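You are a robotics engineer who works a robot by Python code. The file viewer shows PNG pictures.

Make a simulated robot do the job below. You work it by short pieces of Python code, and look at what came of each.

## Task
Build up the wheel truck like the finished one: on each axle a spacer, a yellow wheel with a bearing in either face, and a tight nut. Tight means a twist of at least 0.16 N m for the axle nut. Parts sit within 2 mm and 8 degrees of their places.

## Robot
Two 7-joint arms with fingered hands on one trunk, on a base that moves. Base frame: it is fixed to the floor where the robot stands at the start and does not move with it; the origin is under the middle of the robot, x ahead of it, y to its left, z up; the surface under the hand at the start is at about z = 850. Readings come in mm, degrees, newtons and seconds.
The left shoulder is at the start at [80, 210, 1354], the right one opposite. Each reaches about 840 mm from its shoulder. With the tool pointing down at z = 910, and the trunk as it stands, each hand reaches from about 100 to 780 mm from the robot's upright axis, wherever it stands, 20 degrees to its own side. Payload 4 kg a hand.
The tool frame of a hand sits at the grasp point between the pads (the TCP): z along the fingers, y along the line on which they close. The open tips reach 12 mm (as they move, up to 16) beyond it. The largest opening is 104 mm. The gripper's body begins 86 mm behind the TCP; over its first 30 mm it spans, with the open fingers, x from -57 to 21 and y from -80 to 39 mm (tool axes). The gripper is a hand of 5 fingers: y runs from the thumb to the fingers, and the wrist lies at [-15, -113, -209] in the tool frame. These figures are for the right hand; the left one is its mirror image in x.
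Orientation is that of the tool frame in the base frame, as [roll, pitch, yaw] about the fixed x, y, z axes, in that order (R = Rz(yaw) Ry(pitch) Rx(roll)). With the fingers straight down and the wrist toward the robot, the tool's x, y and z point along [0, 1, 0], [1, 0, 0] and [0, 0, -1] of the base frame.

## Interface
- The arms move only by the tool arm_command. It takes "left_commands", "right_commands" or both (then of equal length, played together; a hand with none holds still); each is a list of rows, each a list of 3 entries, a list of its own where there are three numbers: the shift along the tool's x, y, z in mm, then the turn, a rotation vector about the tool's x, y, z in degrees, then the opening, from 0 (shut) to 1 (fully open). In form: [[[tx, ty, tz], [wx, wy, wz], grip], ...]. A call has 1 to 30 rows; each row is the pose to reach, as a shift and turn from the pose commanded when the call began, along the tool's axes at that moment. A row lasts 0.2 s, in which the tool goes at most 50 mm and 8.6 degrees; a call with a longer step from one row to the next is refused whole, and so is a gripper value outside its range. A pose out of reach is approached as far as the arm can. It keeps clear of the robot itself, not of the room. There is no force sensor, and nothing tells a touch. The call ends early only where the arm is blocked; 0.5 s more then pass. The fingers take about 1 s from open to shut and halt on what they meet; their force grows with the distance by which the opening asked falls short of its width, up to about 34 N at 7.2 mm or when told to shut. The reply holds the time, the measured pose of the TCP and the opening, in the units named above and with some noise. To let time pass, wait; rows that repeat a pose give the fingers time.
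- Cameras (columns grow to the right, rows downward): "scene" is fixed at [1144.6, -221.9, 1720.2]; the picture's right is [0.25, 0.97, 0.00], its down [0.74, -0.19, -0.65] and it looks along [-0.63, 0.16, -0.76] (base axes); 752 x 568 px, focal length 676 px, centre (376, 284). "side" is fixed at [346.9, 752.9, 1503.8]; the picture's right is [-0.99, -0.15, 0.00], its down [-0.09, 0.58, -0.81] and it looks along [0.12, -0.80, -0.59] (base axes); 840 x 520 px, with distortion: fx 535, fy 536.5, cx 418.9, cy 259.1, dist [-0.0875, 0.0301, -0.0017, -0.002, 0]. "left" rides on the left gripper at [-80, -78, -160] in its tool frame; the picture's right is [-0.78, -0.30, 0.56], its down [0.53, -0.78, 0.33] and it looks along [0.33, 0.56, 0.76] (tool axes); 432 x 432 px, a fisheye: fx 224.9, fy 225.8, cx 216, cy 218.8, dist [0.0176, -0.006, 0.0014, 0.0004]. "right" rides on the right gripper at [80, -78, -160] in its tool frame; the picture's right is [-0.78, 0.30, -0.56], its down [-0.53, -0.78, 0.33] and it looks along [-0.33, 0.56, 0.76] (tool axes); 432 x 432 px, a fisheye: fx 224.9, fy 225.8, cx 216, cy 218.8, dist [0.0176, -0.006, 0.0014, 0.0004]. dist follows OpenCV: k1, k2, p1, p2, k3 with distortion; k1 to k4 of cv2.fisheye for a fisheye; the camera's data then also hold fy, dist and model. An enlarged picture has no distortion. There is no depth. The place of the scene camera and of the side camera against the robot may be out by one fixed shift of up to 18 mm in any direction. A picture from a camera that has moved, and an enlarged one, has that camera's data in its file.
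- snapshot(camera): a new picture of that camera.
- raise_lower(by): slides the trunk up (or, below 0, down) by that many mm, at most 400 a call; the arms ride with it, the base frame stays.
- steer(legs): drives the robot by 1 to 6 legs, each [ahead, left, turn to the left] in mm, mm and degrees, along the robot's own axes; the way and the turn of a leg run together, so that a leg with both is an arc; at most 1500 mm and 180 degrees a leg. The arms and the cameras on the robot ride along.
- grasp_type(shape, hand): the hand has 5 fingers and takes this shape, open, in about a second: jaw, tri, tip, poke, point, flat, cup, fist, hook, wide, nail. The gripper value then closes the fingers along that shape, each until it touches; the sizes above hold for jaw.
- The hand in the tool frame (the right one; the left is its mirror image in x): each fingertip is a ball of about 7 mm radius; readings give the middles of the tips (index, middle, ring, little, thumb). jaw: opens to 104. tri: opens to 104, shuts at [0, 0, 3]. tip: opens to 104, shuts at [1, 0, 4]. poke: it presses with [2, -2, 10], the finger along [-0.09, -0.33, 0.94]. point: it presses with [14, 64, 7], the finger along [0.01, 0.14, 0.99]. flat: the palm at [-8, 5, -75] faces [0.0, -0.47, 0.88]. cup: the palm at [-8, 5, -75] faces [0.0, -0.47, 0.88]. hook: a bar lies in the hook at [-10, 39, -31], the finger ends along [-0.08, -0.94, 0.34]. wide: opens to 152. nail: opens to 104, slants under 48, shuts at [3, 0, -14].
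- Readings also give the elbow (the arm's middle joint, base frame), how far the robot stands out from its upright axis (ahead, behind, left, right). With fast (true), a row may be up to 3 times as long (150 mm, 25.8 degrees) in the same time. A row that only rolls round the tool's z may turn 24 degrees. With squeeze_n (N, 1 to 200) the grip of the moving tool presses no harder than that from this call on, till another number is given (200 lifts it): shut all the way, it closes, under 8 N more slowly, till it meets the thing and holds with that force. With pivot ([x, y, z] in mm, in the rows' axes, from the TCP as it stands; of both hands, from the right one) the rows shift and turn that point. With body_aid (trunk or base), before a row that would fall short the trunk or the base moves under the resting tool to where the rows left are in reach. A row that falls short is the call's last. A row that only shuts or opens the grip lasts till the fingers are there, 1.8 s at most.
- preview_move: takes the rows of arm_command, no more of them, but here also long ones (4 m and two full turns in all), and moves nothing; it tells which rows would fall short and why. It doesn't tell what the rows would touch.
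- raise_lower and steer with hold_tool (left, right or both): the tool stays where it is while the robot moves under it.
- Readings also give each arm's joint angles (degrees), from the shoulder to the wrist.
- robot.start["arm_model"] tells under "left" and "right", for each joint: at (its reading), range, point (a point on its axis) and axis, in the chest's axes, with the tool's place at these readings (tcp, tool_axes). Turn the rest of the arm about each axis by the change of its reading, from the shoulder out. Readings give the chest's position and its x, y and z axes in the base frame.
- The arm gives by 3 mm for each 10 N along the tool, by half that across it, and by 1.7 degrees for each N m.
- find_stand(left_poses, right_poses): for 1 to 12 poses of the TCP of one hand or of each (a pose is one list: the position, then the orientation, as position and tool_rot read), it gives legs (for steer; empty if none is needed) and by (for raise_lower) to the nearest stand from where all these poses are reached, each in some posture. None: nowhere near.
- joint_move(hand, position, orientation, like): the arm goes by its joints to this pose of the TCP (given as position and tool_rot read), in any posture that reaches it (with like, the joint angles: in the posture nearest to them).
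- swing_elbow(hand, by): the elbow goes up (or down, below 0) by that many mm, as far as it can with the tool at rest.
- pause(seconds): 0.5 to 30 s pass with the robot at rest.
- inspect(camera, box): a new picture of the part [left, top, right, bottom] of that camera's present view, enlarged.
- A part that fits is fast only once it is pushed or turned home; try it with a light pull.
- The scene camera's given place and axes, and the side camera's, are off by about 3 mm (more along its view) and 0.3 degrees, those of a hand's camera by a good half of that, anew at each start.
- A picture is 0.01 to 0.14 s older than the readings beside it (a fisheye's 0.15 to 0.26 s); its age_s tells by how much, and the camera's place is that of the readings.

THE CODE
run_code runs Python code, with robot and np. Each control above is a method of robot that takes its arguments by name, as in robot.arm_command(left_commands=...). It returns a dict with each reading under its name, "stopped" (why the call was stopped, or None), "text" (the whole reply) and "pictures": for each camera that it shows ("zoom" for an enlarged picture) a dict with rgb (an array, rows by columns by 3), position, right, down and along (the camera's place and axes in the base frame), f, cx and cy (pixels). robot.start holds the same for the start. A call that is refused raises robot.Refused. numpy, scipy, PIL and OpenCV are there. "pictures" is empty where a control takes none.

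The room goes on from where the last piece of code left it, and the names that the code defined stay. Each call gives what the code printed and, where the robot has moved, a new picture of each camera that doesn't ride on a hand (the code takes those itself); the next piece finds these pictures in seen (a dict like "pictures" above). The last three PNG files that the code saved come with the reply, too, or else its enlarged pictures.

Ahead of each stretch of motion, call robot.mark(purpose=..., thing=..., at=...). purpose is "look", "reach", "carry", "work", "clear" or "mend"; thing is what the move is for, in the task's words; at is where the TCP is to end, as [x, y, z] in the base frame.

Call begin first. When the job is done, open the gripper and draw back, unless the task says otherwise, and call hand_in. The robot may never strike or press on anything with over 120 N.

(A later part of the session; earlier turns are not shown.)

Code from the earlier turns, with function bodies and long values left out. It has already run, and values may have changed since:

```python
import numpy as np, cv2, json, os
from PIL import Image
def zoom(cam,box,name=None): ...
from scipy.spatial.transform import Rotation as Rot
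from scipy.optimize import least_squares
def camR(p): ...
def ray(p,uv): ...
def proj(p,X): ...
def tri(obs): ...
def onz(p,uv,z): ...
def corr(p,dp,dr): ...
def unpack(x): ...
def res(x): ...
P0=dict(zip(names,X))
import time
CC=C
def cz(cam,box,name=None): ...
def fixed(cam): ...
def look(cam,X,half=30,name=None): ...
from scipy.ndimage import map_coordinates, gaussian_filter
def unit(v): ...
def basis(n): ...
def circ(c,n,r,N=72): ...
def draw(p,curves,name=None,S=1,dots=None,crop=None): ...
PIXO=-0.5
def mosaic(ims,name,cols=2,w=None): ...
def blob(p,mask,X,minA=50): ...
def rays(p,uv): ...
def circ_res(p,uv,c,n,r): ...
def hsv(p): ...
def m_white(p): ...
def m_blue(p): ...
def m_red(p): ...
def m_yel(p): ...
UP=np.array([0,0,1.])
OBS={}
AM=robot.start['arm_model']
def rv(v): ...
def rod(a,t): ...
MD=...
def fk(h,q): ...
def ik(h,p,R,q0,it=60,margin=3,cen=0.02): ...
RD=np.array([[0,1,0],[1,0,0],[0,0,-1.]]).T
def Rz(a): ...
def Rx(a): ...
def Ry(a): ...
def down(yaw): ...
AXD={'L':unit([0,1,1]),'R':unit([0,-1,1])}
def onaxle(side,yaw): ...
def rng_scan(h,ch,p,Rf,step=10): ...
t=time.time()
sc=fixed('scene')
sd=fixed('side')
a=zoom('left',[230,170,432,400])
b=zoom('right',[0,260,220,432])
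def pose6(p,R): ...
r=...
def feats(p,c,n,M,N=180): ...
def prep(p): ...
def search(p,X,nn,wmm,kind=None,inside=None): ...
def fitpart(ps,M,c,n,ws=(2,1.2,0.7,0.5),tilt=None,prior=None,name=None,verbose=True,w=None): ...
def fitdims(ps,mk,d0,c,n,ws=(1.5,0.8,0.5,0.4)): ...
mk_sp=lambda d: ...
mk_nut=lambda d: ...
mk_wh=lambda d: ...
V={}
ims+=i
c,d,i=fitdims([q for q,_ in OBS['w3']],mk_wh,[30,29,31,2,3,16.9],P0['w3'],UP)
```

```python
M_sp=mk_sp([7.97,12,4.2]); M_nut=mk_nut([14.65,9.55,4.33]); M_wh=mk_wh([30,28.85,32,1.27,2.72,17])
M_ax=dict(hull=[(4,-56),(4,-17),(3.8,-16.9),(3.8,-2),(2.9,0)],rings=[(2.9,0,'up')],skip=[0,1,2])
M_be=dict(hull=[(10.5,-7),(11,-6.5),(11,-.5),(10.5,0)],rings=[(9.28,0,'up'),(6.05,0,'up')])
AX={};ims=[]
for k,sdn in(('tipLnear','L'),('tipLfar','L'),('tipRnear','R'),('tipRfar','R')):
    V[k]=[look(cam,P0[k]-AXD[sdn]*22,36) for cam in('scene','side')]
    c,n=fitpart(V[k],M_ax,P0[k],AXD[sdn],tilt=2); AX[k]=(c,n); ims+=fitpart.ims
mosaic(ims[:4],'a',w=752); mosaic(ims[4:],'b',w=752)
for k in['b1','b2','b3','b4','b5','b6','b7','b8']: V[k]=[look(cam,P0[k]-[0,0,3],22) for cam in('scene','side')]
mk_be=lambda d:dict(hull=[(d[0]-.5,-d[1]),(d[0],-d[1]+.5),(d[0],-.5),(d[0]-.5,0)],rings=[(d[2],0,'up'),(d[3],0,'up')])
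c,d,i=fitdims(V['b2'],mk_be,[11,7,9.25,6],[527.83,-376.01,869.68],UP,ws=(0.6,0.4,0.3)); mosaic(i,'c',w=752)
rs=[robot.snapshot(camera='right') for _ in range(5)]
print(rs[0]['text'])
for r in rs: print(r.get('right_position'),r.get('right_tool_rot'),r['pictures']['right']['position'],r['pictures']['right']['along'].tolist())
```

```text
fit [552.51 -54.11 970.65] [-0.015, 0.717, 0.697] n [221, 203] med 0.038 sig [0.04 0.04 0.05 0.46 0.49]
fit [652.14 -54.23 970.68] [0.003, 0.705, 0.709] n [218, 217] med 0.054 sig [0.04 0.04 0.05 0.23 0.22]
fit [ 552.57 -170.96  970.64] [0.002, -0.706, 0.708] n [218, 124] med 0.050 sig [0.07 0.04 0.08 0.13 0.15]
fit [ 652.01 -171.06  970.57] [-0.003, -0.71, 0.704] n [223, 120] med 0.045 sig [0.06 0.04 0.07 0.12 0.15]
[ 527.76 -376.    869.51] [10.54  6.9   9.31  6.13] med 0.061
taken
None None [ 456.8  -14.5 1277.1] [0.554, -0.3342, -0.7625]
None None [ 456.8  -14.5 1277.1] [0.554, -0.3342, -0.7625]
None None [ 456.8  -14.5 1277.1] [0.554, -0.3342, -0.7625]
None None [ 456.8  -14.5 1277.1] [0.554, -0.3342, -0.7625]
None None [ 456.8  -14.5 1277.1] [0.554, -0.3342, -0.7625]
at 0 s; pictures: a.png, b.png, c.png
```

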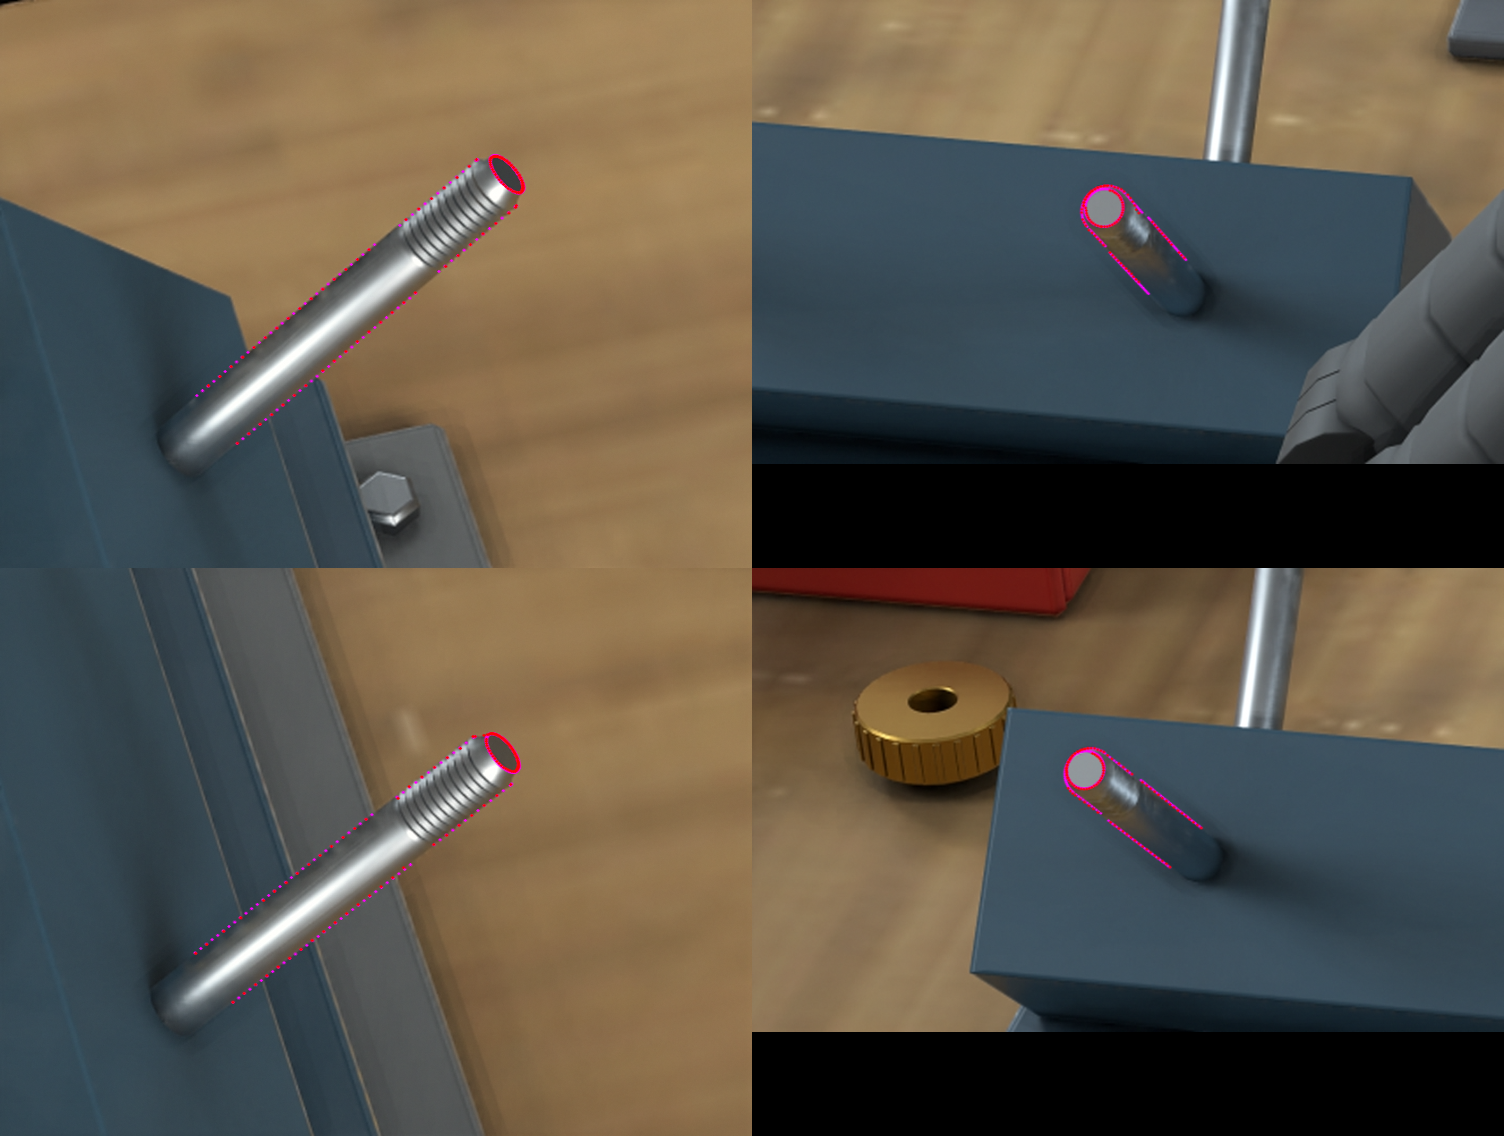

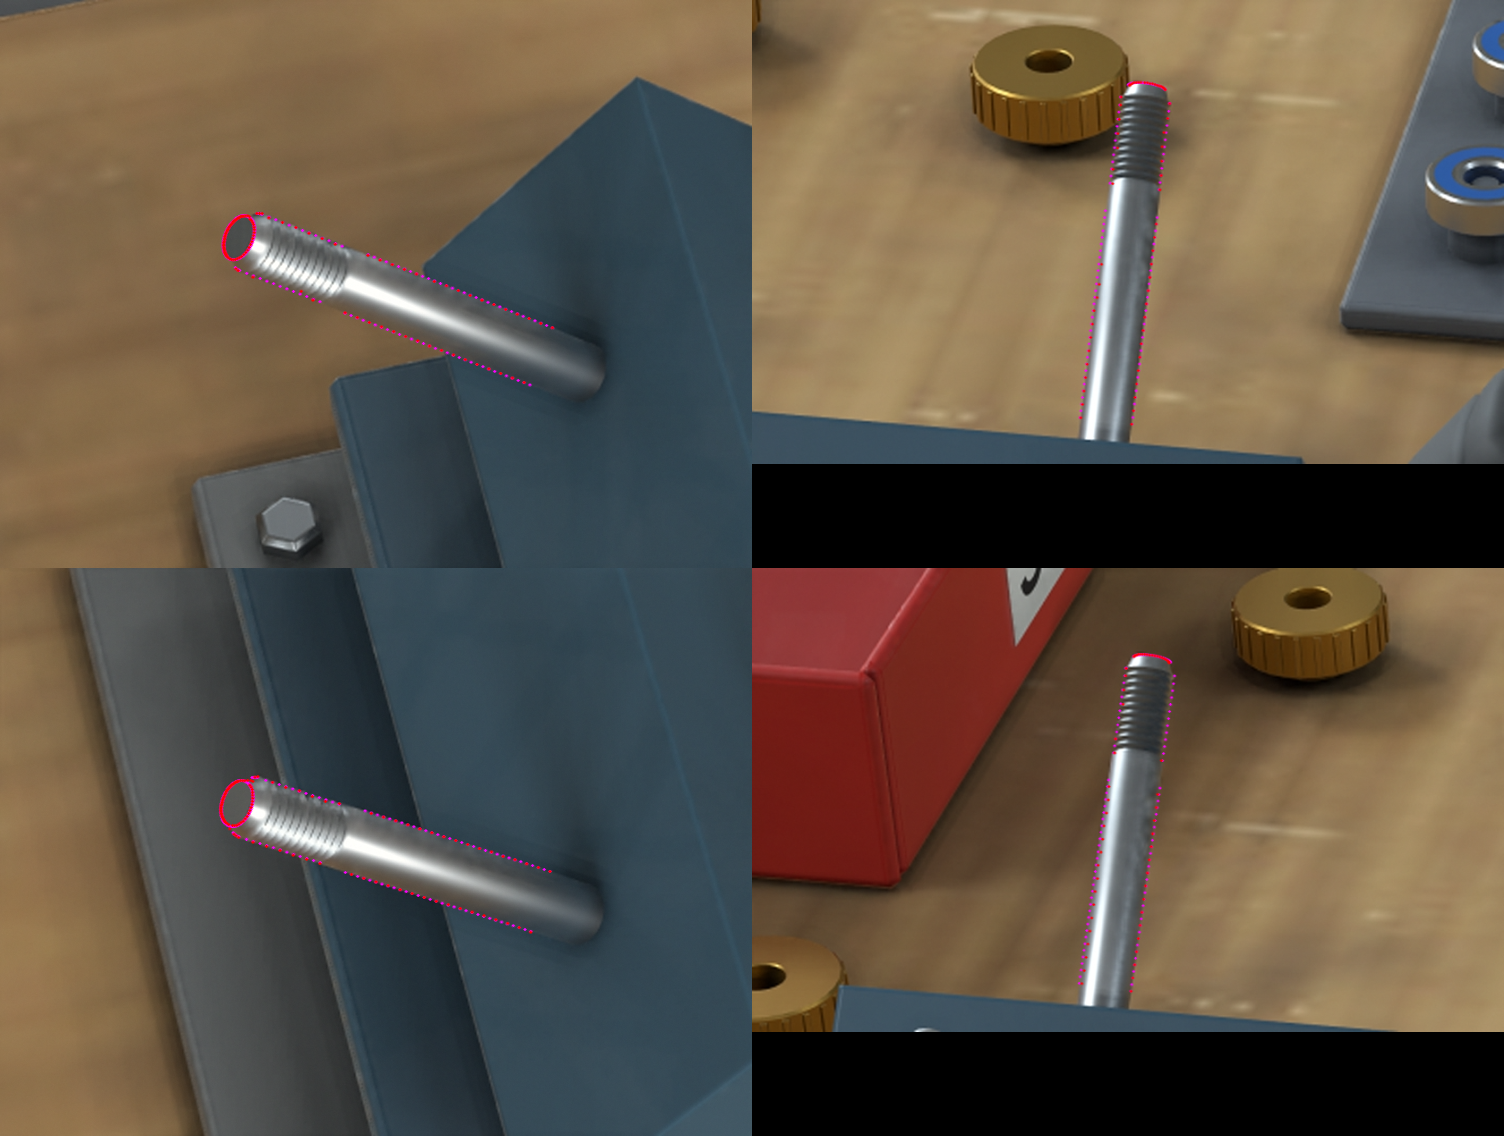

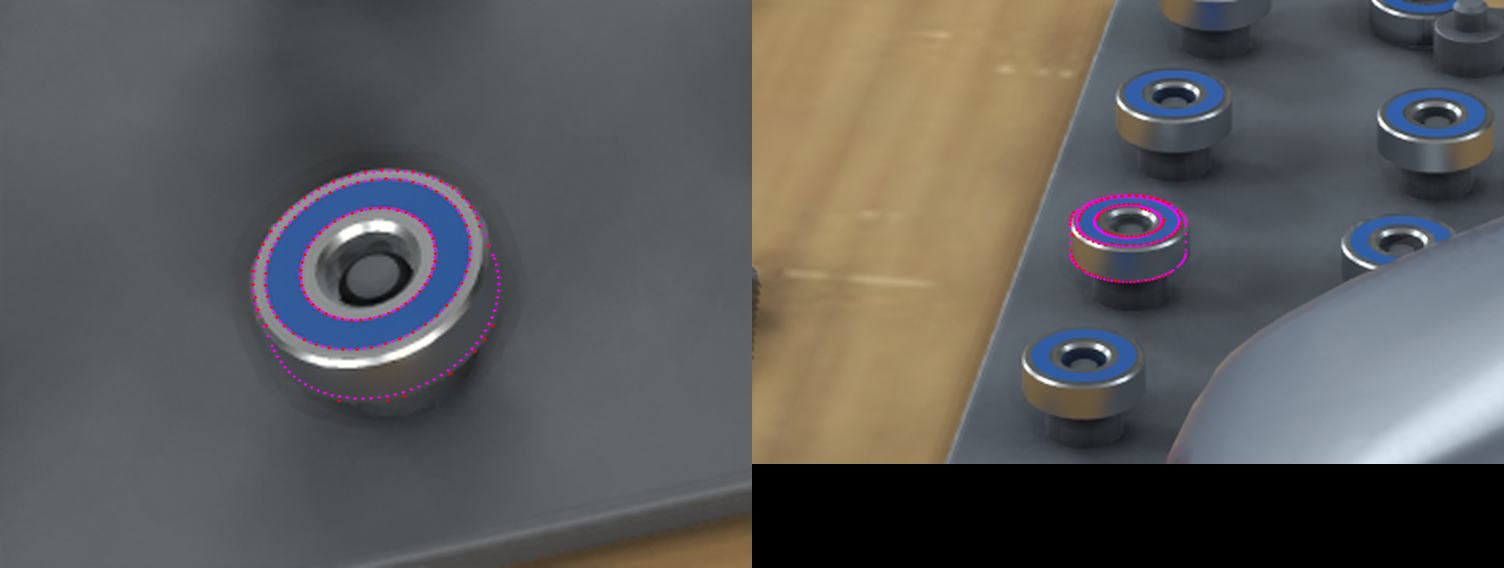

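```python
M_be=dict(hull=[(10.3,-7),(11,-6.3),(11,-.7),(10.3,0)],rings=[(9.35,0,'up'),(6.15,0,'up')])
M_bet=dict(rings=[(9.35,0,'up'),(6.15,0,'up')])
CAL={}
for cam,c in(('scene','s'),('side','d'),('right','r'),('left','l')):
    p=robot.start['pictures'][cam]; q=corr(p,*CC[c]); R=camR(p)
    CAL[cam]=np.r_[R@(q['position']-p['position']),np.degrees(Rot.from_matrix(camR(q)@R.T).as_rotvec())]
def app(raw,x):
    q={k:v for k,v in raw.items()}; R=camR(raw); q['position']=np.array(raw['position'])+R.T@x[:3]
    q['right'],q['down'],q['along']=rv(np.radians(x[3:6]))@R; q['raw']={k:v for k,v in raw.items() if k!='rgb'}; return q
def snap(cam):
    p=robot.snapshot(camera=cam)['pictures'][cam]; q=app(p,CAL[cam]); q['cam']=cam; return q
FULL={}
def full(cam):
    if cam in('scene','side'):
        q=app(robot.start['pictures'][cam],CAL[cam]); q['cam']=cam; return q
    if cam not in FULL: FULL[cam]=snap(cam)
    return FULL[cam]
def look(cam,X,half=30,name=None):
    p=full(cam); X=np.array(X,float); o=p['position']; d=unit(X-o); uv=proj(p,circ(X,d,half,24)); H,W=p['rgb'].shape[:2]
    u,v=proj(p,X)[0]
    if not(0<u<W and 0<v<H): return None
    lo=uv.min(0);hi=uv.max(0); cx,cy=(lo+hi)/2; h=max((hi-lo)[1]/2,(hi-lo)[0]/2*H/W,8); w=h*W/H
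    box=[int(round(max(0,cx-w))),int(round(max(0,cy-h))),int(round(min(W,cx+w))),int(round(min(H,cy+h)))]
    q=app(zoom(cam,box,name),CAL[cam]); q['cam']=cam; return q
PART={'w':(M_wh,42,12),'s':(M_sp,20,5),'n':(M_nut,24,5),'b':(M_bet,20,2),'t':(M_ax,36,22)}
PN={k:(AXD[k[3]] if k[0]=='t' else UP) for k in P0 if k[0]!='r'}
P={k:P0[k].copy() for k in PN}
for k in AX: P[k]=AX[k][0]
OB=[]  # (key, cam, raw camera, uv, sigma in px, stop id)
def observe(k,cam,stop=0,ws=(1.5,0.8,0.5),c0=None,keep=True):
    M,half,dz=PART[k[0]]; c0=P[k] if c0 is None else c0
    q=look(cam,c0-PN[k]*dz,half)
    if q is None: return None
    o=q['position']; d=unit(c0-o)
    c,n=fitpart([q],M,c0,PN[k],ws=ws,verbose=False,prior=lambda c:np.r_[((c-c0)@d)/0.3,(c-c0)/20])
    s_=fitpart.D[0][4]
    if keep: OB.append((k,cam,q['raw'],proj(q,c)[0],s_*(0.05 if k[0] in 'ws' else 0.12),stop))
    return c-c0,fitpart.ims[0]
ims=[]
for k in P:
    for cam in('scene','side'):
        if cam=='side' and k in('b5','b6'): continue
        observe(k,cam)
for cam,ks in(('right',['w1','w2','w3','sp1','sp2','tipLnear','tipLfar','tipRnear','tipRfar','n1','b1','b2','b3','b4','b5','b6','b7','b8']),('left',['w1','w2','w3','sp1','sp2','sp3','sp4','tipLnear','tipLfar','tipRnear','tipRfar'])):
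    for k in ks:
        d,im=observe(k,cam); print(cam,k,d); ims.append(im)
mosaic(ims[:18],'a',cols=6,w=280); mosaic(ims[18:],'b',cols=6,w=280)
```

```text
right w1 [ 0.27 -0.09 -0.16]
right w2 [ 0.16 -0.09 -0.26]
right w3 [ 0.22 -0.14 -0.22]
right sp1 [ 0.19  0.24 -0.02]
right sp2 [0.12 0.22 0.02]
right tipLnear [0.18 0.28 0.  ]
right tipLfar [ 0.1   0.33 -0.01]
right tipRnear [ 0.17  0.15 -0.05]
right tipRfar [0.36 0.19 0.11]
right n1 [ 0.01 -0.12 -0.  ]
right b1 [-0.11 -0.4   0.25]
right b2 [ 0.01 -0.43  0.36]
right b3 [-0.07 -0.57  0.53]
right b4 [-0.17 -0.66  0.71]
right b5 [-0.28 -0.63  0.44]
right b6 [-0.16 -0.67  0.56]
right b7 [-0.13 -0.72  0.69]
right b8 [-0.5  -0.33  0.35]
left w1 [ 0.24  0.08 -0.1 ]
left w2 [ 0.07  0.11 -0.15]
left w3 [ 0.1   0.16 -0.13]
left sp1 [ 0.13  0.12 -0.03]
left sp2 [-0.01  0.34 -0.07]
left sp3 [0.33 0.32 0.21]
left sp4 [0.23 0.4  0.13]
left tipLnear [ 0.37 -0.02  0.35]
left tipLfar [0.38 0.17 0.33]
left tipRnear [ 0.14 -0.15  0.28]
left tipRfar [ 0.45 -0.05  0.56]
at 0 s; pictures: a.png, b.png
```

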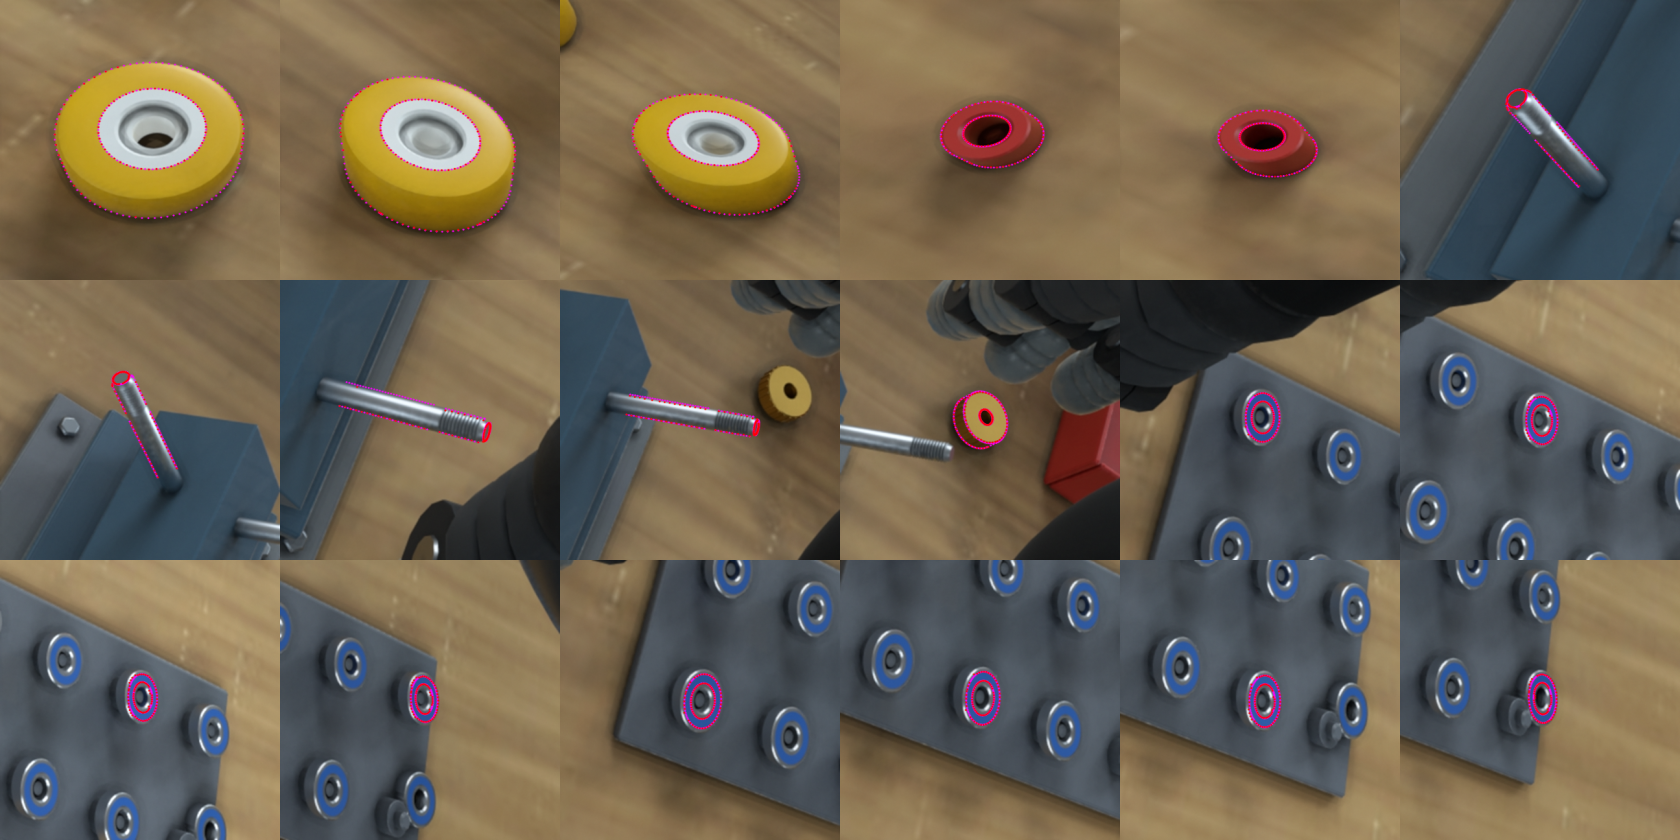

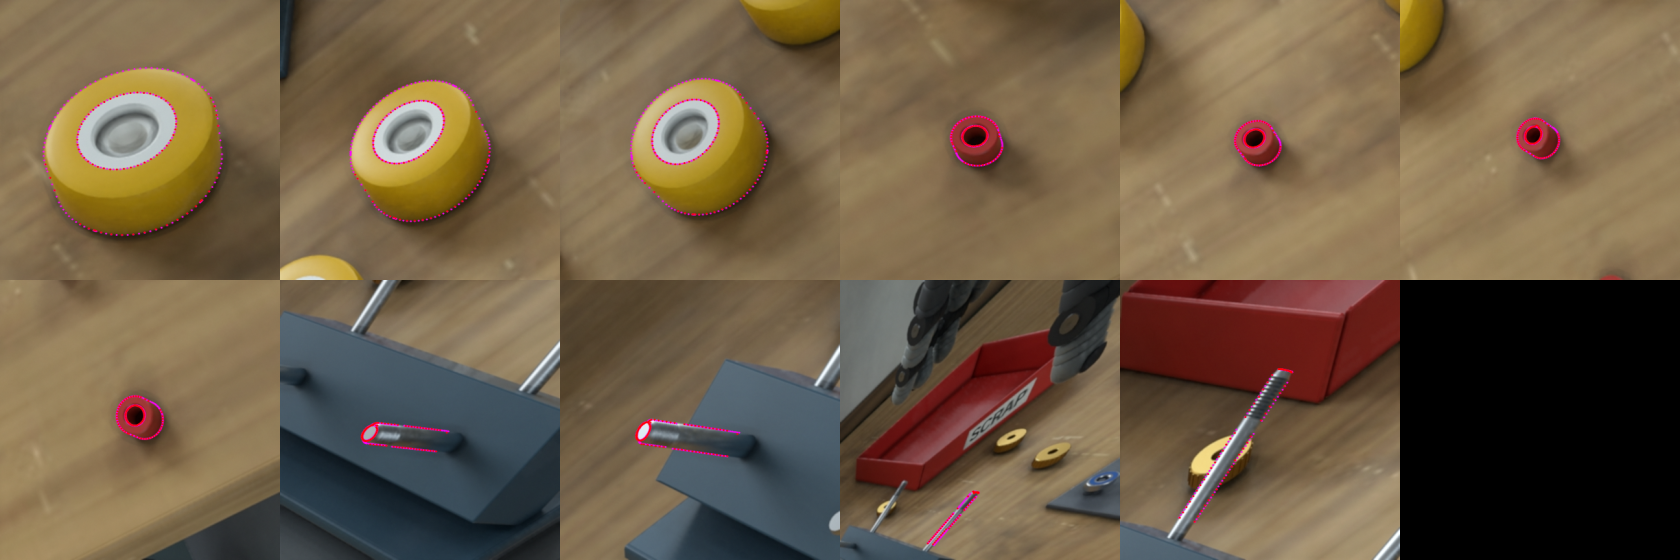

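```python
CAMS=['scene','side','right','left']; HOME={k:v.copy() for k,v in P.items()}; shift=np.array([-10.5,-8.2,-7.5])
def bundle(show=True):
    global CAL,shift,ZT
    names=list(HOME); ix={k:i for i,k in enumerate(names)}
    stops=sorted({(o[1],o[5]) for o in OB if o[1] in('left','right')}); si={s:i for i,s in enumerate(stops)}
    Rs={c:camR(robot.start['pictures'][c]) for c in CAMS}
    cam_i=np.array([CAMS.index(o[1]) for o in OB]); k_i=np.array([ix[o[0]] for o in OB]); s_i=np.array([si.get((o[1],o[5]),-1) for o in OB])
    RR=np.array([camR(o[2]) for o in OB]); PP=np.array([o[2]['position'] for o in OB]); F=np.array([o[2]['f'] for o in OB])
    UV=np.array([o[3]-[o[2]['cx'],o[2]['cy']] for o in OB]); SG=np.array([o[4] for o in OB]); nP=len(names)*3
    def f(x):
        sh=x[:3]; cal=x[3:27].reshape(4,6); X=x[27:27+nP].reshape(-1,3); S=np.vstack([x[27+nP:].reshape(-1,6),np.zeros(6)]); r=[sh/12]
        for i,c in enumerate(CAMS):
            s=1 if i<2 else 0.55
            r+=[(cal[i,:3]-(Rs[c]@sh if i<2 else 0))/(np.array([1.8,1.8,4])*s),cal[i,3:]/(0.2*s)]
        r.append((S[:-1]/[.15,.15,.15,.04,.04,.04]).ravel())
        cc=cal[cam_i]+S[s_i]
        c=np.einsum('nij,nj->ni',RR,X[k_i]-PP)-cc[:,:3]; c=Rot.from_rotvec(np.radians(cc[:,3:])).apply(c)
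        e=(c[:,:2]/c[:,2:]*F[:,None]-UV)/SG[:,None]
        g=lambda k:X[ix[k]]
        zt=np.mean([g(k)[2]-32 for k in('w1','w2','w3','w4')]); cs=[(g(k)[2]-32-zt)/.05 for k in('w1','w2','w3','w4')]+[(g(k)[2]-12-zt)/.07 for k in('sp1','sp2','sp3','sp4')]
        for grp in(('n1','n2','n3','n4'),('b1','b2','b3','b4','b5','b6','b7'),('tipLnear','tipLfar','tipRnear','tipRfar')):
            z=np.array([g(k)[2] for k in grp]); cs+=list((z-z.mean())/.07)
        cs+=[(np.linalg.norm(g('b1')-g('b4'))-150)/.3,(np.linalg.norm(g('tipLnear')-g('tipLfar'))-100)/.15,(np.linalg.norm(g('tipRnear')-g('tipRfar'))-100)/.15]
        f.e=e; f.zt=zt
        return np.concatenate(r+[np.array(cs),e.ravel()])
    x0=np.r_[shift,np.concatenate([CAL[c] for c in CAMS]),np.array([HOME[k] for k in names]).ravel(),np.zeros(6*len(stops))]
    s=least_squares(f,x0,loss='soft_l1',f_scale=2.0,max_nfev=40); f(s.x); shift=s.x[:3]; ZT=f.zt
    for i,c in enumerate(CAMS): CAL[c]=s.x[3+6*i:9+6*i]
    old={k:HOME[k].copy() for k in names}
    for k,Xk in zip(names,s.x[27:27+nP].reshape(-1,3)): HOME[k]=Xk
    sg=np.sqrt(np.diag(np.linalg.inv(s.jac.T@s.jac))); FULL.clear()
    print('table',round(ZT,2),'rms',np.sqrt(np.mean(f.e**2)).round(2),'sig',sg[27:30],'moved',np.mean([HOME[k]-old[k] for k in names],0))
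    if show:
        for c in CAMS: print(c,CAL[c])
        for st,i in si.items(): print(st,s.x[27+nP+6*i:33+nP+6*i])
    bad=[(o[0],o[1],o[5],e.round(1).tolist()) for o,e in zip(OB,f.e) if abs(e).max()>4]
    if bad: print('outliers',bad)
bundle()
P={k:v.copy() for k,v in HOME.items()}
for k in P: print(k,P[k])
```

```text
table 847.25 rms 0.36 sig [1.13 0.93 1.25] moved [ 0.87 -0.74 -1.14]
scene [-8.25 -0.98  5.27  0.01  0.01 -0.2 ]
side [12.28  4.96  9.04 -0.    0.09  0.03]
right [-0.76  0.88  0.05  0.02  0.06  0.07]
left [-0.64 -1.13 -0.37 -0.08  0.14 -0.09]
('left', 0) [-0.01 -0.02 -0.   -0.01  0.02 -0.01]
('right', 0) [-0.02  0.02  0.    0.    0.01  0.01]
tipRfar [ 653.2  -171.49  969.94]
tipRnear [ 553.2  -171.38  969.9 ]
tipLfar [653.27 -54.17 969.93]
tipLnear [553.3  -54.13 969.94]
w1 [555.82  72.41 879.26]
w2 [673.57 134.83 879.24]
w3 [624.01 218.51 879.25]
w4 [634.91 339.62 879.25]
sp1 [473.63 126.96 859.26]
sp2 [530.3  175.92 859.25]
sp3 [528.16 294.45 859.25]
sp4 [445.23 293.24 859.25]
n1 [ 754.55 -239.45  861.13]
n2 [ 618.84 -368.75  861.13]
n3 [ 696.   -390.03  861.13]
n4 [ 652.6  -506.28  861.14]
b1 [ 528.23 -327.73  868.4 ]
b2 [ 528.23 -377.72  868.4 ]
b3 [ 528.21 -427.71  868.4 ]
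b4 [ 528.21 -477.72  868.41]
b7 [ 478.5  -427.41  868.4 ]
b8 [ 488.91 -492.4   860.47]
b5 [ 478.23 -327.72  868.4 ]
b6 [ 478.23 -377.7   868.4 ]
at 0 s; pictures: none, as the robot has not moved
```

```python
ST=dict(robot.start); CMD={}; GR={'left':1.0,'right':1.0}; STOP=[0]
def meas(h): return np.array(ST[h+'_position'],float),Rot.from_euler('xyz',ST[h+'_tool_rot'],degrees=True).as_matrix()
def upd(r):
    for k,v in r.items():
        if k!='pictures': ST[k]=v
    FULL.clear(); STOP[0]+=1
    if r.get('stopped'): print('STOPPED',r['stopped'])
    return r
def resync(hs=('left','right')):
    for h in hs: CMD[h]=meas(h)
def mark(purpose,thing,at): robot.mark(purpose=purpose,thing=thing,at=[round(float(a),1) for a in at])
mark('reach','spacer',P['sp4'])
r=upd(robot.steer(legs=[[130,-112,0]])); print(r['text'])
r=upd(robot.raise_lower(by=-70))
r=upd(robot.grasp_type(shape='tri',hand='left')); print(r['text'])
resync()
snap('left'); a=look('left',meas('left')[0],90); b=look('side',meas('left')[0]+[0,0,40],100); c=look('scene',meas('left')[0]+[0,0,40],100)
mosaic([a['rgb'],b['rgb'],c['rgb']],'a',cols=3,w=600)
```

```text
clock: 2.1
left_position: [509.0, 145.1, 1117.0]
left_tool_rot: [-180.0, 0.0, 90.0]
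left_opening: 103.8
left_shape: jaw
left_fingertips: [[-6.4, 57.6, 2.7], [10.9, 59.1, 3.7], [27.7, 59.7, 0.7], [42.6, 57.4, -18.9], [0.1, -58.8, 2.5]]
left_joint angles: [19.4, 14.4, -1.8, 134.7, 11.8, -112.8, -9.3]
left_elbow: [261.3, 118.5, 1058.6]
right_position: [662.9, -204.0, 1118.6]
right_tool_rot: [-179.9, 0.0, 90.1]
right_opening: 103.7
right_shape: jaw
right_fingertips: [[5.9, 58.2, 3.3], [-11.0, 58.8, 4.1], [-28.0, 59.2, -0.6], [-43.7, 56.2, -19.3], [-0.8, -59.1, 1.9]]
right_joint angles: [-31.5, 37.4, 19.8, 100.3, -19.0, -97.8, 2.6]
right_elbow: [345.7, -225.0, 1104.8]
trunk travel left (down, up): [-729.0, 111.0]
robot x, y, heading: [131.5, -109.2, 0.2]
stands out: [611.0, 270.0, 316.0, 299.0]
chest position: [132.8, -111.2, 1354.1]
chest axes: [[1.0, 0.0032, -0.0028], [-0.0032, 1.0, 0.0], [0.0028, 0.0, 1.0]]
clock: 4.4
left_position: [507.9, 144.6, 1046.2]
left_tool_rot: [-179.9, 0.1, 90.2]
left_opening: 102.1
left_shape: tri
left_fingertips: [[-8.3, 58.1, 2.9], [9.2, 59.2, 3.9], [25.6, -7.6, -51.9], [37.0, -9.3, -56.1], [0.1, -58.8, 2.5]]
left_joint angles: [19.2, 14.6, -1.8, 134.6, 11.7, -113.0, -9.2]
left_elbow: [262.1, 120.2, 989.3]
right_position: [663.2, -203.6, 1049.5]
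right_tool_rot: [-179.9, 0.1, 90.2]
right_opening: 103.7
right_shape: jaw
right_fingertips: [[5.9, 58.2, 3.3], [-11.0, 58.8, 4.1], [-28.0, 59.2, -0.6], [-43.7, 56.2, -19.3], [-0.8, -59.1, 1.9]]
right_joint angles: [-31.5, 37.5, 19.9, 100.3, -19.1, -97.9, 2.4]
right_elbow: [350.3, -226.1, 1034.4]
trunk travel left (down, up): [-659.0, 181.0]
robot x, y, heading: [131.3, -109.1, 0.2]
stands out: [610.0, 270.0, 316.0, 298.0]
chest position: [131.3, -111.0, 1284.8]
chest axes: [[1.0, 0.0034, -0.0021], [-0.0034, 1.0, -0.0005], [0.0021, 0.0005, 1.0]]
at 4 s; pictures: scene, side, a.png
```

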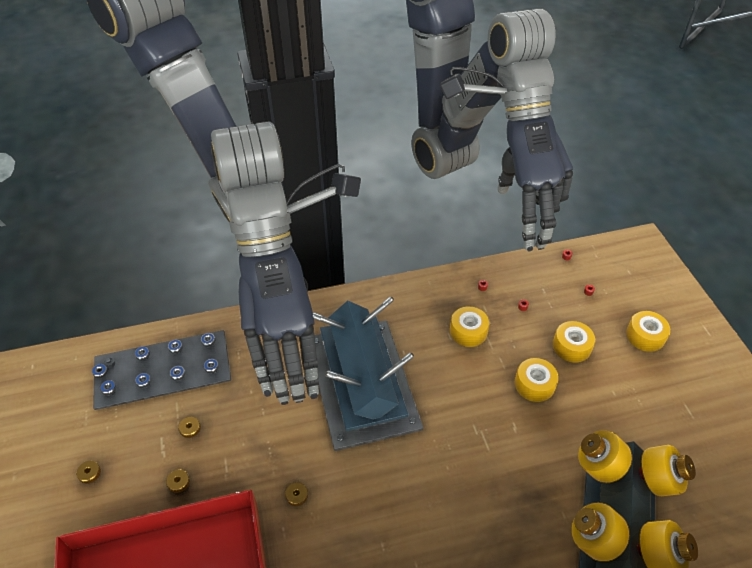

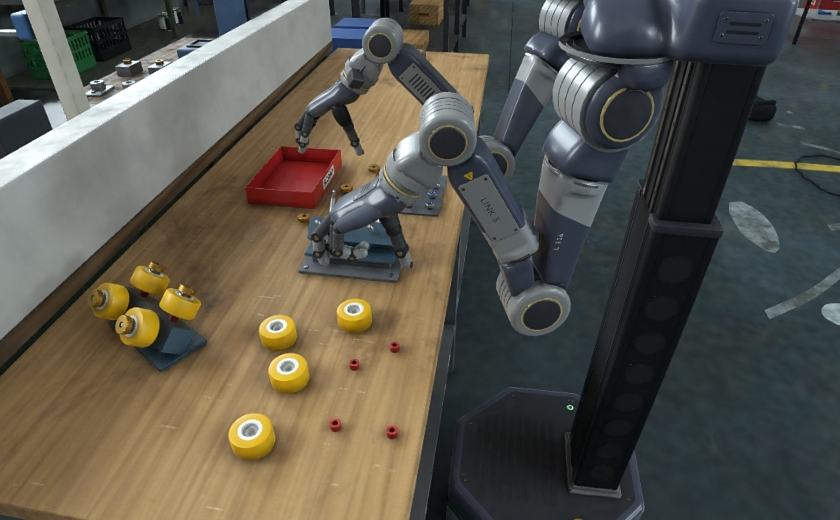

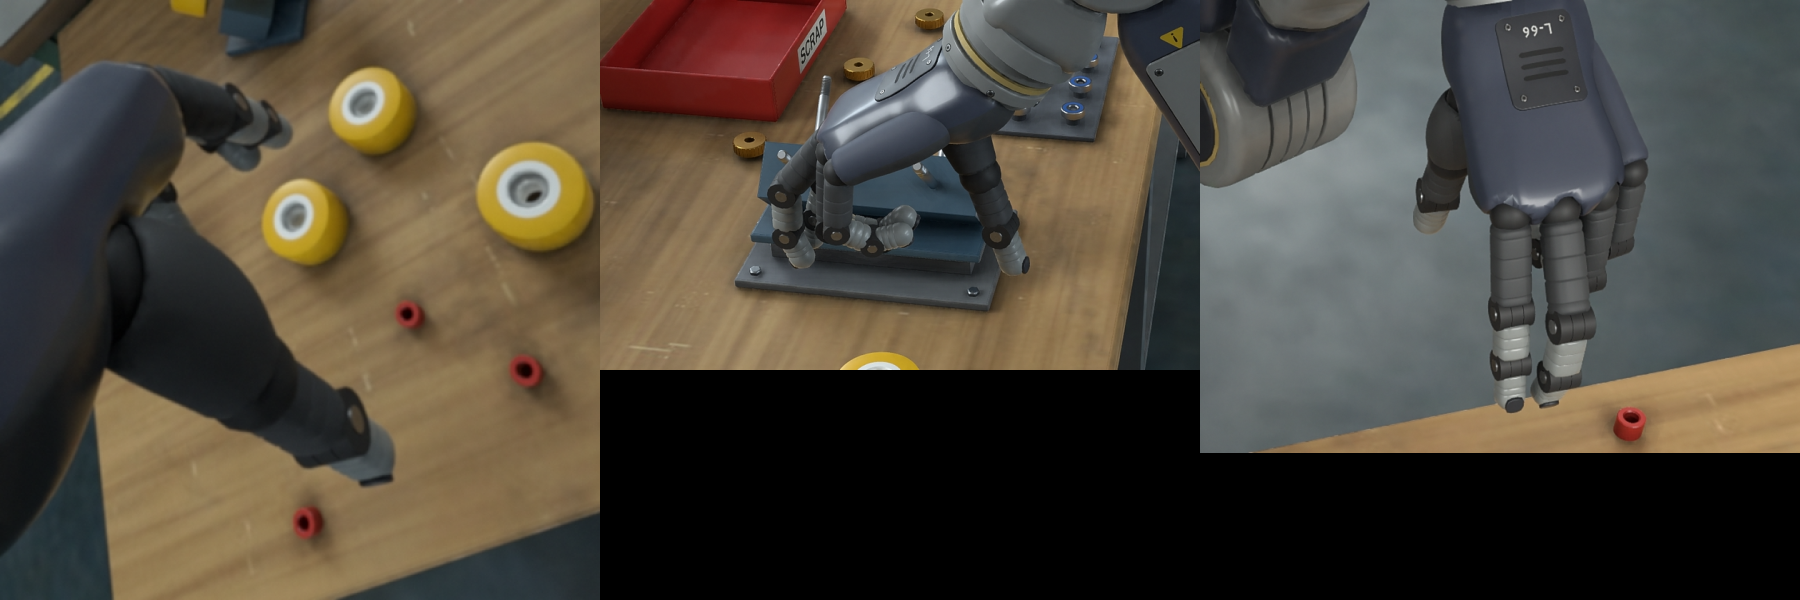

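```python
def obs_many(cam,ks,name=None,ws=(2.5,1.2,0.7,0.5)):
    ims=[]
    for k in ks:
        o=observe(k,cam,STOP[0],ws=ws)
        if o is None: print(k,'not in view'); continue
        print(cam,k,o[0]); ims.append(o[1])
    if name and ims: mosaic(ims,name,cols=6,w=280)
obs_many('left',['w1','w2','w3','sp1','sp2','sp4','tipLnear','tipLfar','tipRnear','tipRfar'],'a')
obs_many('right',['w1','w2','tipLnear','tipLfar','tipRnear','tipRfar','b1','b5','b6','b7'],'b')
f=snap('right'); Image.fromarray(f['rgb']).resize((700,700)).save('c.png')
```

```text
left w1 [-0.96  0.11 -0.13]
left w2 [-0.58  0.18 -0.31]
left w3 [-0.63  0.39 -0.04]
left sp1 [-0.96  0.25 -0.1 ]
left sp2 [-0.8   0.36 -0.13]
left sp4 [-1.    0.63  0.35]
left tipLnear [-0.76 -0.29 -0.24]
left tipLfar [-0.6  -0.32 -0.39]
left tipRnear [-1.56 -0.55 -0.27]
left tipRfar [-1.03 -0.54 -0.46]
w1 not in view
w2 not in view
right tipLnear [0.5  0.45 0.02]
right tipLfar [0.67 0.46 0.28]
right tipRnear [ 0.53  0.11 -0.11]
right tipRfar [0.79 0.3  0.12]
right b1 [ 0.78 -0.01 -0.05]
right b5 [ 0.7  -0.   -0.14]
right b6 [ 0.74 -0.08 -0.1 ]
right b7 [ 0.75 -0.11 -0.07]
at 4 s; pictures: a.png, b.png, c.png
```

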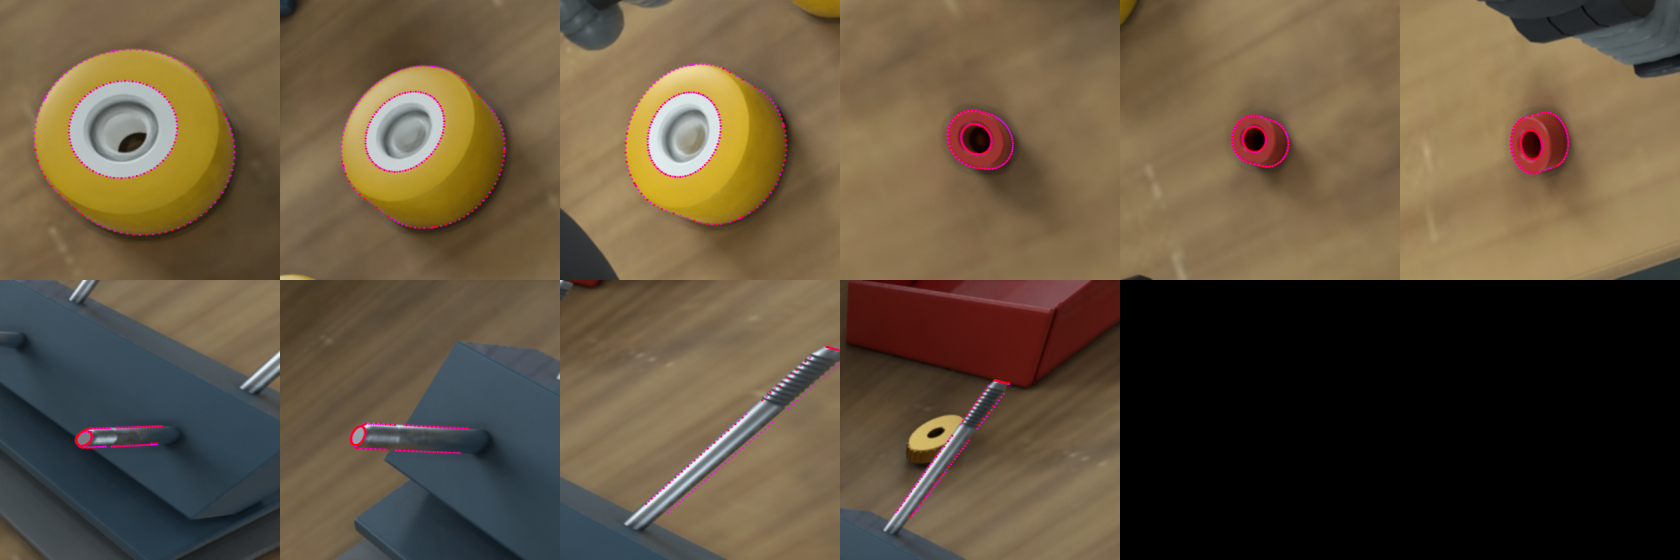

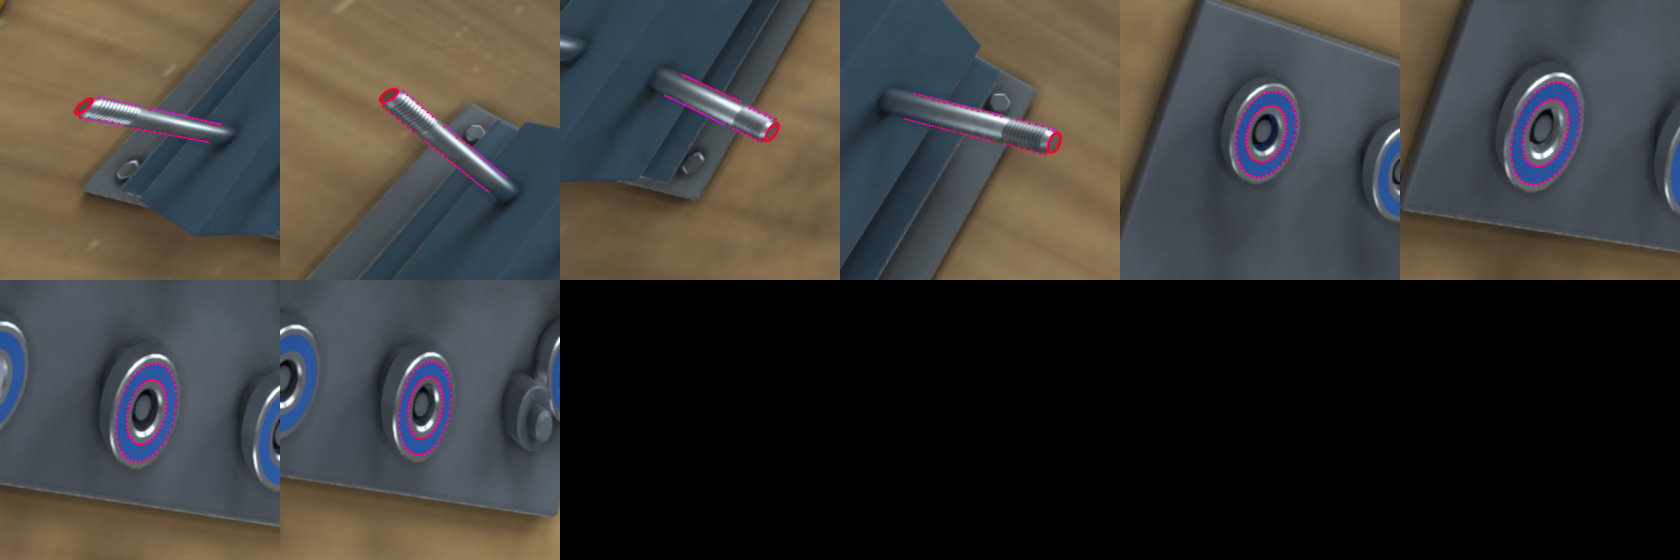

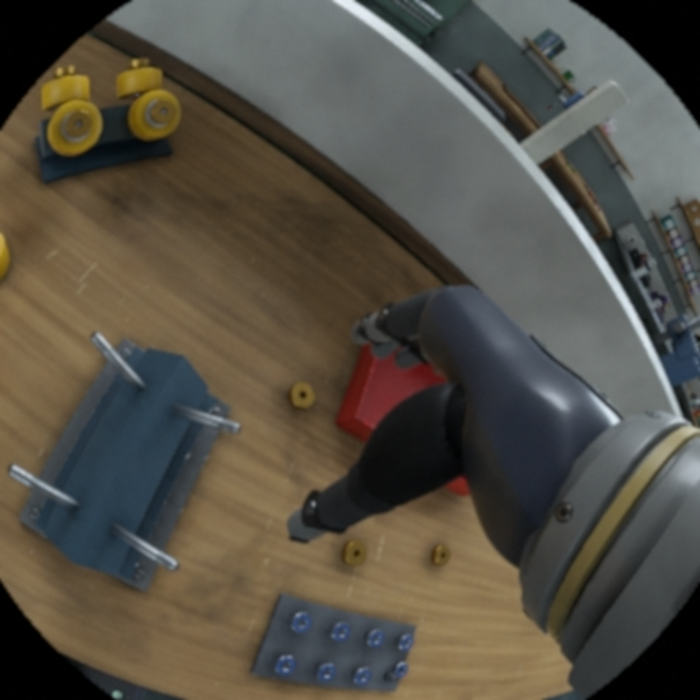

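```python
for h in('left','right'):
    for S_,p in((robot.start,robot.start['pictures'][h]),(ST,snap(h)['raw'])):
        R=Rot.from_euler('xyz',S_[h+'_tool_rot'],degrees=True).as_matrix()
        print(h,R.T@(p['position']-np.array(S_[h+'_position'])),np.round(camR(p)@R,4).tolist())
OB[:]=[o for o in OB if not(o[1]=='left' and o[0] in('tipRnear','tipRfar'))]
import inspect as _i
src=None
STOPSIG=np.array([.5,.5,.5,.06,.06,.06])
def bundle(show=True):
    global CAL,shift,ZT,STOPX
    names=list(HOME); ix={k:i for i,k in enumerate(names)}
    stops=sorted({(o[1],o[5]) for o in OB if o[1] in('left','right')}); si={s:i for i,s in enumerate(stops)}
    Rs={c:camR(robot.start['pictures'][c]) for c in CAMS}
    cam_i=np.array([CAMS.index(o[1]) for o in OB]); k_i=np.array([ix[o[0]] for o in OB]); s_i=np.array([si.get((o[1],o[5]),-1) for o in OB])
    RR=np.array([camR(o[2]) for o in OB]); PP=np.array([o[2]['position'] for o in OB]); F=np.array([o[2]['f'] for o in OB])
    UV=np.array([o[3]-[o[2]['cx'],o[2]['cy']] for o in OB]); SG=np.array([o[4] for o in OB]); nP=len(names)*3
    def f(x):
        sh=x[:3]; cal=x[3:27].reshape(4,6); X=x[27:27+nP].reshape(-1,3); S=np.vstack([x[27+nP:].reshape(-1,6),np.zeros(6)]); r=[sh/12]
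        for i,c in enumerate(CAMS):
            s=1 if i<2 else 0.55
            r+=[(cal[i,:3]-(Rs[c]@sh if i<2 else 0))/(np.array([1.8,1.8,4])*s),cal[i,3:]/(0.2*s)]
        r.append((S[:-1]/STOPSIG).ravel())
        cc=cal[cam_i]+S[s_i]
        c=np.einsum('nij,nj->ni',RR,X[k_i]-PP)-cc[:,:3]; c=Rot.from_rotvec(np.radians(cc[:,3:])).apply(c)
        e=(c[:,:2]/c[:,2:]*F[:,None]-UV)/SG[:,None]
        g=lambda k:X[ix[k]]
        zt=np.mean([g(k)[2]-32 for k in('w1','w2','w3','w4')]); cs=[(g(k)[2]-32-zt)/.05 for k in('w1','w2','w3','w4')]+[(g(k)[2]-12-zt)/.07 for k in('sp1','sp2','sp3','sp4')]
        for grp in(('n1','n2','n3','n4'),('b1','b2','b3','b4','b5','b6','b7'),('tipLnear','tipLfar','tipRnear','tipRfar')):
            z=np.array([g(k)[2] for k in grp]); cs+=list((z-z.mean())/.07)
        cs+=[(np.linalg.norm(g('b1')-g('b4'))-150)/.3,(np.linalg.norm(g('tipLnear')-g('tipLfar'))-100)/.15,(np.linalg.norm(g('tipRnear')-g('tipRfar'))-100)/.15]
        f.e=e; f.zt=zt
        return np.concatenate(r+[np.array(cs),e.ravel()])
    x0=np.r_[shift,np.concatenate([CAL[c] for c in CAMS]),np.array([HOME[k] for k in names]).ravel(),np.zeros(6*len(stops))]
    s=least_squares(f,x0,loss='soft_l1',f_scale=2.0,max_nfev=40); f(s.x); shift=s.x[:3]; ZT=f.zt
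    for i,c in enumerate(CAMS): CAL[c]=s.x[3+6*i:9+6*i]
    old={k:HOME[k].copy() for k in names}
    for k,Xk in zip(names,s.x[27:27+nP].reshape(-1,3)): HOME[k]=Xk
    for k in names: P[k]=P[k]+HOME[k]-old[k]
    sg=np.sqrt(np.diag(np.linalg.inv(s.jac.T@s.jac))); FULL.clear()
    STOPX={st:s.x[27+nP+6*i:33+nP+6*i] for st,i in si.items()}
    print('table',round(ZT,2),'rms',np.sqrt(np.mean(f.e**2)).round(2),'sig',sg[27:30],'moved',np.mean([HOME[k]-old[k] for k in names],0))
    if show:
        for c in CAMS: print(c,CAL[c])
        for st in list(si)[-12:]: print(st,STOPX[st])
    bad=[(o[0],o[1],o[5],e.round(1).tolist()) for o,e in zip(OB,f.e) if abs(e).max()>4]
    if bad: print('outliers',bad)
bundle()
```

```text
left [ -80.43  -76.86 -158.2 ] [[-0.7778, -0.2934, 0.5559], [0.5321, -0.7781, 0.3338], [0.3346, 0.5554, 0.7613]]
left [ -81.    -78.76 -158.62] [[-0.7752, -0.2953, 0.5584], [0.535, -0.777, 0.3318], [0.3359, 0.556, 0.7603]]
right [  80.5   -77.68 -158.06] [[-0.7763, 0.296, -0.5565], [-0.5345, -0.7771, 0.3322], [-0.3342, 0.5554, 0.7615]]
right [  79.99  -77.1  -158.81] [[-0.7769, 0.2962, -0.5556], [-0.5343, -0.7769, 0.3331], [-0.333, 0.5556, 0.7618]]
table 847.47 rms 0.35 sig [1.13 0.92 1.25] moved [ 0.04 -0.07  0.23]
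scene [-8.37 -1.12  5.24  0.01  0.01 -0.2 ]
side [12.21  4.78  9.16 -0.01  0.09  0.03]
right [-0.63  1.01  0.11  0.05  0.06  0.07]
left [-0.77 -1.05  0.02 -0.13  0.11 -0.04]
('left', 0) [ 0.06 -0.04 -0.41  0.01  0.04 -0.07]
('left', 3) [-0.24 -0.2   0.41 -0.04 -0.01  0.05]
('right', 0) [ 0.01 -0.16 -0.12 -0.02  0.01  0.01]
('right', 3) [-0.17  0.42  0.13  0.04  0.01  0.  ]
at 4 s; pictures: none, as the robot has not moved
```

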